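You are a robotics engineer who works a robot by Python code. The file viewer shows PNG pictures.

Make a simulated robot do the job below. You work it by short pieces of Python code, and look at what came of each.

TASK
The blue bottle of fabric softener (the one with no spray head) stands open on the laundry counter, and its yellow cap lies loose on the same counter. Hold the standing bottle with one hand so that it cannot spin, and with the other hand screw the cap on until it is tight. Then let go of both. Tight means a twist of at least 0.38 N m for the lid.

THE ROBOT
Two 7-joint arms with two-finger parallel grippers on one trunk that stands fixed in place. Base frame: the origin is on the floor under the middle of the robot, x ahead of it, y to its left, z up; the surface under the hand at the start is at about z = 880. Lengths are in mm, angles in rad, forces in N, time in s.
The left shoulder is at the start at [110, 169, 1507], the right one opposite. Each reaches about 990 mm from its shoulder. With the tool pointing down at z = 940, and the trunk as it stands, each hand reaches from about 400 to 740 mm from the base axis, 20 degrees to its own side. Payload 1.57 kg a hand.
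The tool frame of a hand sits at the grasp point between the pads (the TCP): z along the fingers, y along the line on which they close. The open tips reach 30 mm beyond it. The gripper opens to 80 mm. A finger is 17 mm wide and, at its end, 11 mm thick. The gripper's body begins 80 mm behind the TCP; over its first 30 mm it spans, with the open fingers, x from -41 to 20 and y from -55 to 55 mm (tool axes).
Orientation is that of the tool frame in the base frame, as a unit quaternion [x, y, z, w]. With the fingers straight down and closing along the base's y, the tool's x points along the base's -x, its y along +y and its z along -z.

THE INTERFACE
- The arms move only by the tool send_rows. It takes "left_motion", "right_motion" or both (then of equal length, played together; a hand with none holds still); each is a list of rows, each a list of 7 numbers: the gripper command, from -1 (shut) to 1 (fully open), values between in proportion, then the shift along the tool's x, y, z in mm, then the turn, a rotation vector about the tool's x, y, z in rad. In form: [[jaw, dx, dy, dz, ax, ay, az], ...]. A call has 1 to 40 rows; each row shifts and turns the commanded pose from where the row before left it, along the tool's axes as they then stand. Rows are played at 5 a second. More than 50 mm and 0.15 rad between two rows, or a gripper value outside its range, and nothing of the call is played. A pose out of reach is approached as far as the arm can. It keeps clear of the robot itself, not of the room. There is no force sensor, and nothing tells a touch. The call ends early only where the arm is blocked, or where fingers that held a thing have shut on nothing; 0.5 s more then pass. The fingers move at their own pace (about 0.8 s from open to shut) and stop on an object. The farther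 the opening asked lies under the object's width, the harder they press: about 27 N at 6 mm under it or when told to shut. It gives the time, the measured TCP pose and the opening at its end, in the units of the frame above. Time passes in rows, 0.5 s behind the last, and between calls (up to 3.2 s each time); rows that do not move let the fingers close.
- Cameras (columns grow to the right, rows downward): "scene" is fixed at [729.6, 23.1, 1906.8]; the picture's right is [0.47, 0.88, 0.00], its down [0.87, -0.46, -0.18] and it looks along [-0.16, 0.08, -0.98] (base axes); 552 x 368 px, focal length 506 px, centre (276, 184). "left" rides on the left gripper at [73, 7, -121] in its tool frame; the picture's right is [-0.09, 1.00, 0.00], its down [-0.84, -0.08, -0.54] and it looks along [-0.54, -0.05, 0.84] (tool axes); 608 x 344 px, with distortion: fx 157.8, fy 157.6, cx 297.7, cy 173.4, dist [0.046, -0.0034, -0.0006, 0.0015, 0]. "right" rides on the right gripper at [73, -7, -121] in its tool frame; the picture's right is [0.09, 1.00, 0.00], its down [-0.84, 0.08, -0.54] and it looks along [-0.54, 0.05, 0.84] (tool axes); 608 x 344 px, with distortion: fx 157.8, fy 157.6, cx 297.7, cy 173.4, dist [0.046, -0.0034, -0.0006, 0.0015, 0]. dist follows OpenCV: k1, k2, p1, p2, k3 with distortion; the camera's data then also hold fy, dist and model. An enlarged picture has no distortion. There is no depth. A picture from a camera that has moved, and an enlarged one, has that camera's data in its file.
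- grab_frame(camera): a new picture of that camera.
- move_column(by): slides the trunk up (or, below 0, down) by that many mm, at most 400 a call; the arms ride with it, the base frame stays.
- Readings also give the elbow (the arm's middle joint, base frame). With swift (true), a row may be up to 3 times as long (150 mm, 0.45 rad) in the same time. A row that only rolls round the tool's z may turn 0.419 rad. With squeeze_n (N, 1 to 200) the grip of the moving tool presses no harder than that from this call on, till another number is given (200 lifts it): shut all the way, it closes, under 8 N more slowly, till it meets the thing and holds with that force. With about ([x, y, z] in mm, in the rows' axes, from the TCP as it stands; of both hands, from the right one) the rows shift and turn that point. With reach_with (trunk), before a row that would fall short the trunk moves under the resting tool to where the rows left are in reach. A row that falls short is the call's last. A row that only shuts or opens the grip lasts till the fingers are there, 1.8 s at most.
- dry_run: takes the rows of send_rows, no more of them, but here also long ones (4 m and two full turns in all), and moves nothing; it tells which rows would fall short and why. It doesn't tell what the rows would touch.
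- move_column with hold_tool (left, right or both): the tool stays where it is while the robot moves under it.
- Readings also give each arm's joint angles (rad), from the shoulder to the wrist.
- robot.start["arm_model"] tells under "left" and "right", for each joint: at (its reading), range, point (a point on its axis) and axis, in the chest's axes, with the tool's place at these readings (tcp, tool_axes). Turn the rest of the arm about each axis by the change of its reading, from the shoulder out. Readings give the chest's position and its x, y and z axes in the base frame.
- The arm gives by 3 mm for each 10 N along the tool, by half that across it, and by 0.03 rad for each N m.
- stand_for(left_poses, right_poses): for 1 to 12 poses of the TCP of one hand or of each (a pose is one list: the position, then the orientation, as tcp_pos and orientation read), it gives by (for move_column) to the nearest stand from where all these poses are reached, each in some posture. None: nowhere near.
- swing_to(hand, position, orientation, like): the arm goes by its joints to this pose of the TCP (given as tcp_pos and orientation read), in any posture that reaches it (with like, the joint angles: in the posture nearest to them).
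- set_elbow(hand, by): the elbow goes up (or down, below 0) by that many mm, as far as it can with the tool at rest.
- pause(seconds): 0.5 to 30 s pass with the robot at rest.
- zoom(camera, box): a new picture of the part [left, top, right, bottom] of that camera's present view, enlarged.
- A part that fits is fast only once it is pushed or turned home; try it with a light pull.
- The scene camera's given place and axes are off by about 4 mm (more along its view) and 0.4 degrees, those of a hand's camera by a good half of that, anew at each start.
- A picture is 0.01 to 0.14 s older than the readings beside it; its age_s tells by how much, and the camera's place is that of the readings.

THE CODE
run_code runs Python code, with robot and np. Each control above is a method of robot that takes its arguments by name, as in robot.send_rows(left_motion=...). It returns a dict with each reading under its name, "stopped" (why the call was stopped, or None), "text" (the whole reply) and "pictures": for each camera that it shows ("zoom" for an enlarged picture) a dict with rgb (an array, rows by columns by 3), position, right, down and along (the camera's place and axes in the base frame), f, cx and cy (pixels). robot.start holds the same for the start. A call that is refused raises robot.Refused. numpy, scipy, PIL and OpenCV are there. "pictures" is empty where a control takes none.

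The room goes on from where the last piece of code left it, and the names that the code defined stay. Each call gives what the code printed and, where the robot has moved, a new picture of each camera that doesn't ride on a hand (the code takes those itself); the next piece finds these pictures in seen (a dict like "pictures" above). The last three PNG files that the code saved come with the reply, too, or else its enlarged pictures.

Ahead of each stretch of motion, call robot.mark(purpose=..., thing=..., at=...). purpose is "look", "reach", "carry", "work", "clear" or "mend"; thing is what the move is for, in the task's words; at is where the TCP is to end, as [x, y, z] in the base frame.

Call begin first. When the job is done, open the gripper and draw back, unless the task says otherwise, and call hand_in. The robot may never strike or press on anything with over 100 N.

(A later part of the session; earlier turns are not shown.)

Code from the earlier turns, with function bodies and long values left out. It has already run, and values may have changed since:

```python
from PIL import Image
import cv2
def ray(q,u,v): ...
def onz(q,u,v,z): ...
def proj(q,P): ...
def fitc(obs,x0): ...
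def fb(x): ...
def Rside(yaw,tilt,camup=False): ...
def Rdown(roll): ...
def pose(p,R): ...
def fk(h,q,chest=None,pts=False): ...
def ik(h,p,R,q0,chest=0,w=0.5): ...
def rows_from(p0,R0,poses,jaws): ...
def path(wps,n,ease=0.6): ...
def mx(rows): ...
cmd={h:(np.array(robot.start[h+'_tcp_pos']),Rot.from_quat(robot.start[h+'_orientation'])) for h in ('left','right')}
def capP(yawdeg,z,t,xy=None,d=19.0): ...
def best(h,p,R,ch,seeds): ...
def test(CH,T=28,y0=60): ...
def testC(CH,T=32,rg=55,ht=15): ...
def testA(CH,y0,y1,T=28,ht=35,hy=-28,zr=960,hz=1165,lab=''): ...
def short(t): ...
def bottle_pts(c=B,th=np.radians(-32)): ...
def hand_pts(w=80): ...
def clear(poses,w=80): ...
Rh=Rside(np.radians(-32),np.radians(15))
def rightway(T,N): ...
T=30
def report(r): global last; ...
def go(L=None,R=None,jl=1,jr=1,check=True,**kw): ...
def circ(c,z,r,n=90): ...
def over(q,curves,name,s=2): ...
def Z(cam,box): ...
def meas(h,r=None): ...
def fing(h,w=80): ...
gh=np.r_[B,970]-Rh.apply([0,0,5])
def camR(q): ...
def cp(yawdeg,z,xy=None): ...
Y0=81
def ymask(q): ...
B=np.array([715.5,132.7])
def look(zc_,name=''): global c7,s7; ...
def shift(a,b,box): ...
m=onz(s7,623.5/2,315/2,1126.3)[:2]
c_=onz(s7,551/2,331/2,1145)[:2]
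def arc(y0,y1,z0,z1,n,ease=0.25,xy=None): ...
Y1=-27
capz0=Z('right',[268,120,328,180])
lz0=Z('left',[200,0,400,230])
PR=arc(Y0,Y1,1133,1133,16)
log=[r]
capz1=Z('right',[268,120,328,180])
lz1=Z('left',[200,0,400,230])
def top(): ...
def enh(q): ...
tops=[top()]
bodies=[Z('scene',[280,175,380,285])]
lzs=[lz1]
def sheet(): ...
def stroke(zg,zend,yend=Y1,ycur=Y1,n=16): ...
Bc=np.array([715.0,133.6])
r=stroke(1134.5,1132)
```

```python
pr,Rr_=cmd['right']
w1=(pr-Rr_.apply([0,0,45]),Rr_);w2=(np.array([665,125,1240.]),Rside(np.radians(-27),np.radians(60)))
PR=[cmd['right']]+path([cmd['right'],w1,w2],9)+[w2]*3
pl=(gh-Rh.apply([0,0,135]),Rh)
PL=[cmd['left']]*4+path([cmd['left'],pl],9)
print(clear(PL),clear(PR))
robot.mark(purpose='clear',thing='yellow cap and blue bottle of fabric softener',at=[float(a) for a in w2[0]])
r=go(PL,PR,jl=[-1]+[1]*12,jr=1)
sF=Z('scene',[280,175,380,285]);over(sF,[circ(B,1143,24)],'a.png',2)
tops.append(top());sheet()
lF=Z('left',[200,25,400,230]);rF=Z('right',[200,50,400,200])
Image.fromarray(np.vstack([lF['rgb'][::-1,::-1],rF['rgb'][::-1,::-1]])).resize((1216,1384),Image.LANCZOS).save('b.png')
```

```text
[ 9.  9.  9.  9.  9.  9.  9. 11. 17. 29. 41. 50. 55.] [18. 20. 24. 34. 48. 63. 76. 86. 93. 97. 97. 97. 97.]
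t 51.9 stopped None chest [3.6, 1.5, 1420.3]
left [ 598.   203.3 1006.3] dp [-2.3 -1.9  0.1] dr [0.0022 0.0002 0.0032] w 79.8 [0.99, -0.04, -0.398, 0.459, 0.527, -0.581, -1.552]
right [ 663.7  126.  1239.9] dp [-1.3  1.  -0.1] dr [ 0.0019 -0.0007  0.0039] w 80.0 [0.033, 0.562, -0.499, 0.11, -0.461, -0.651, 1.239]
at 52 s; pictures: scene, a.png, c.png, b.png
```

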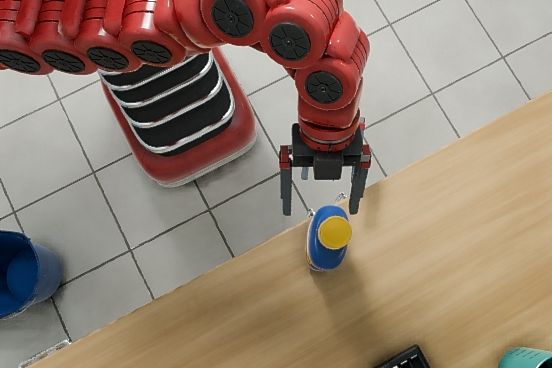

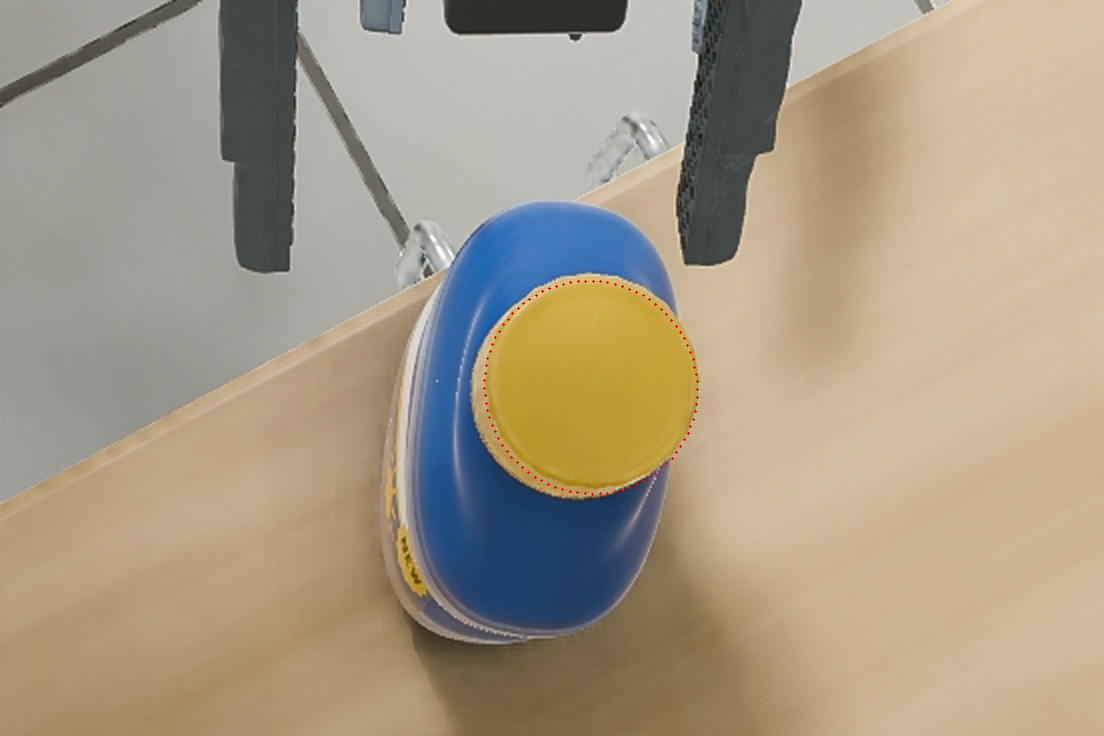

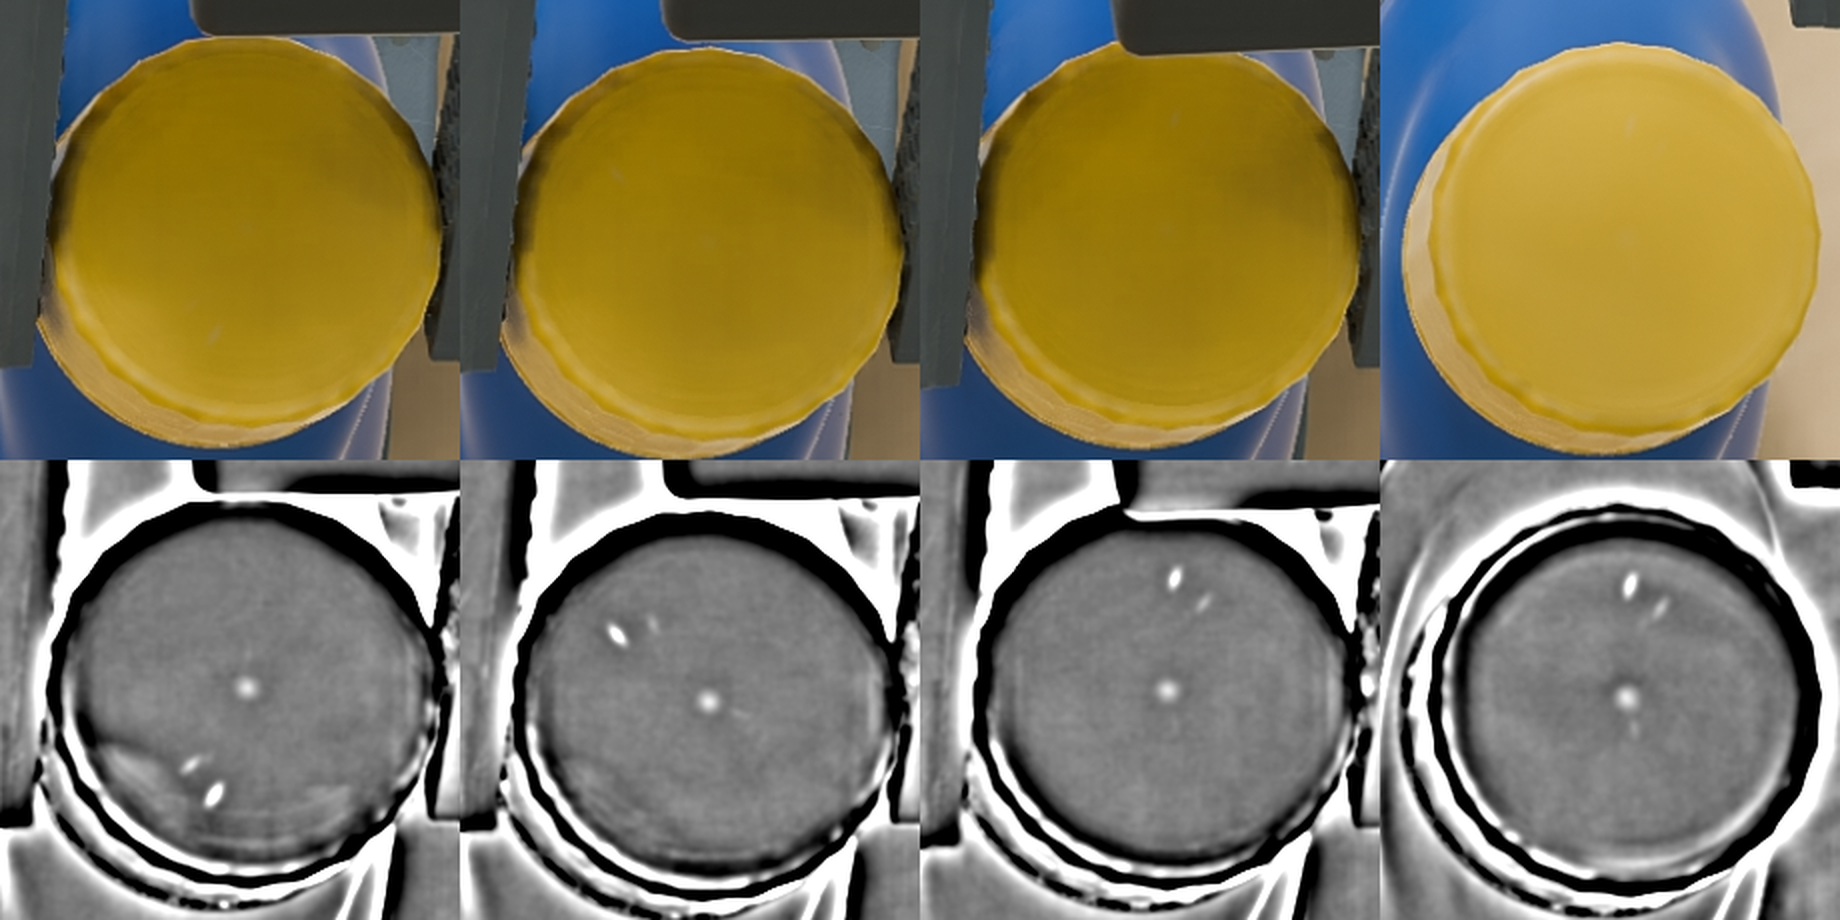

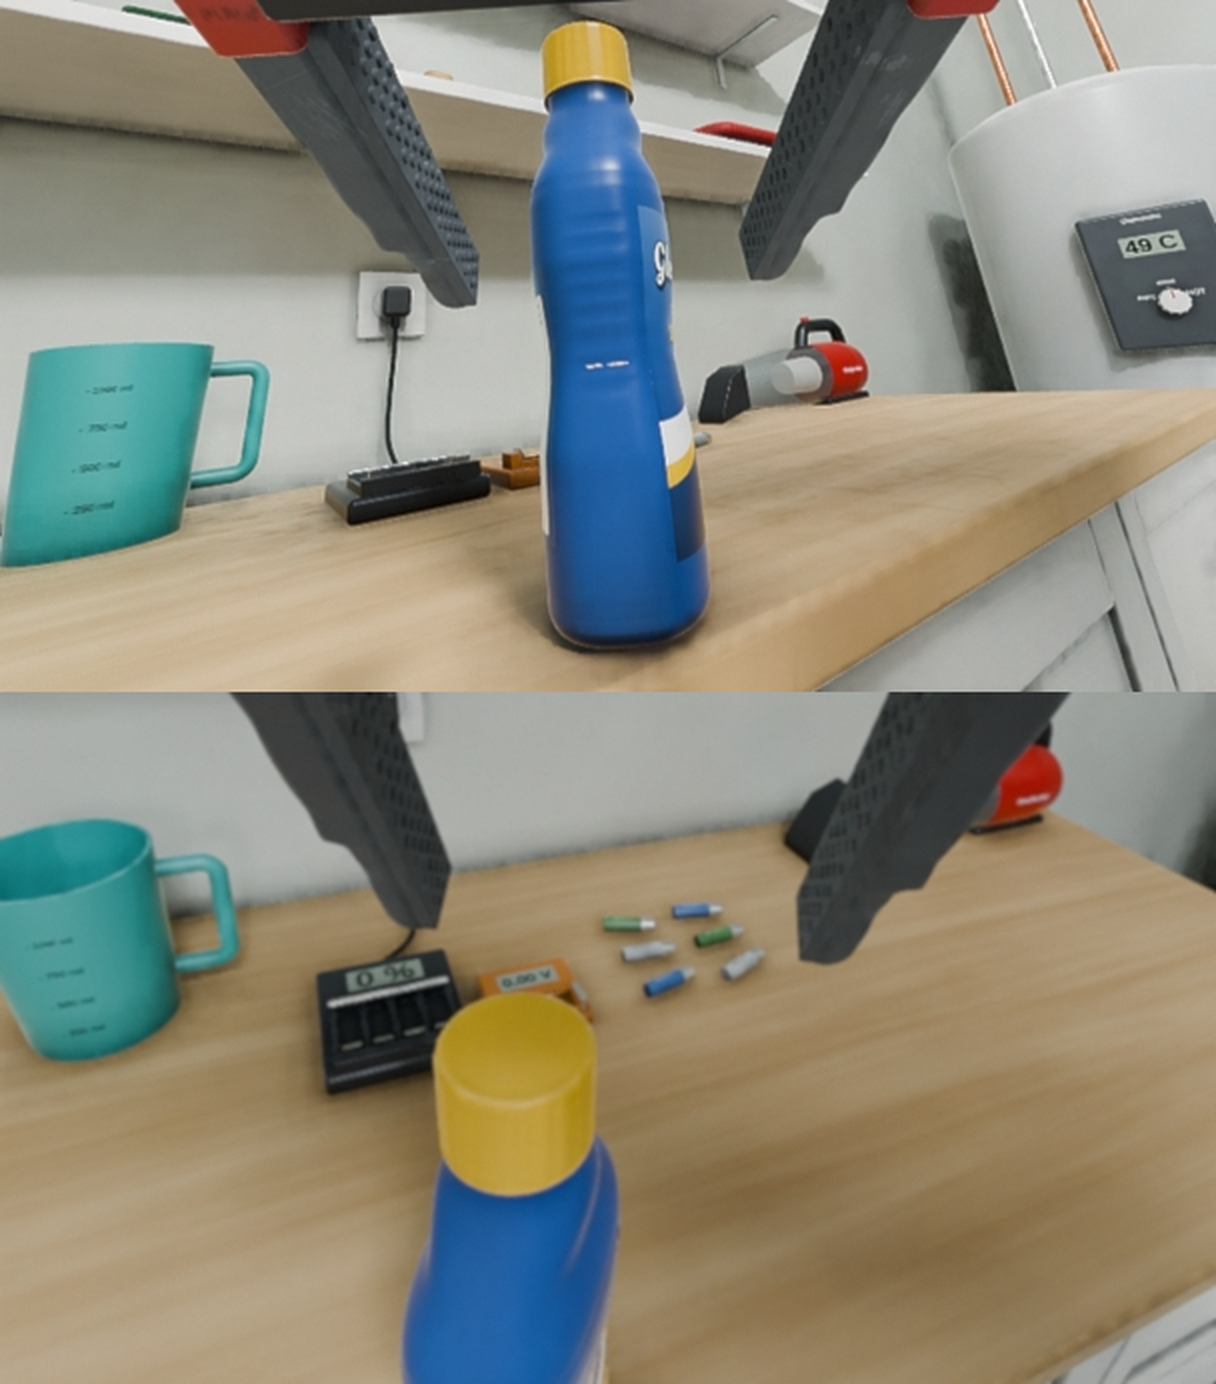

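Request:
hand_in()

```text
Handed in.
```

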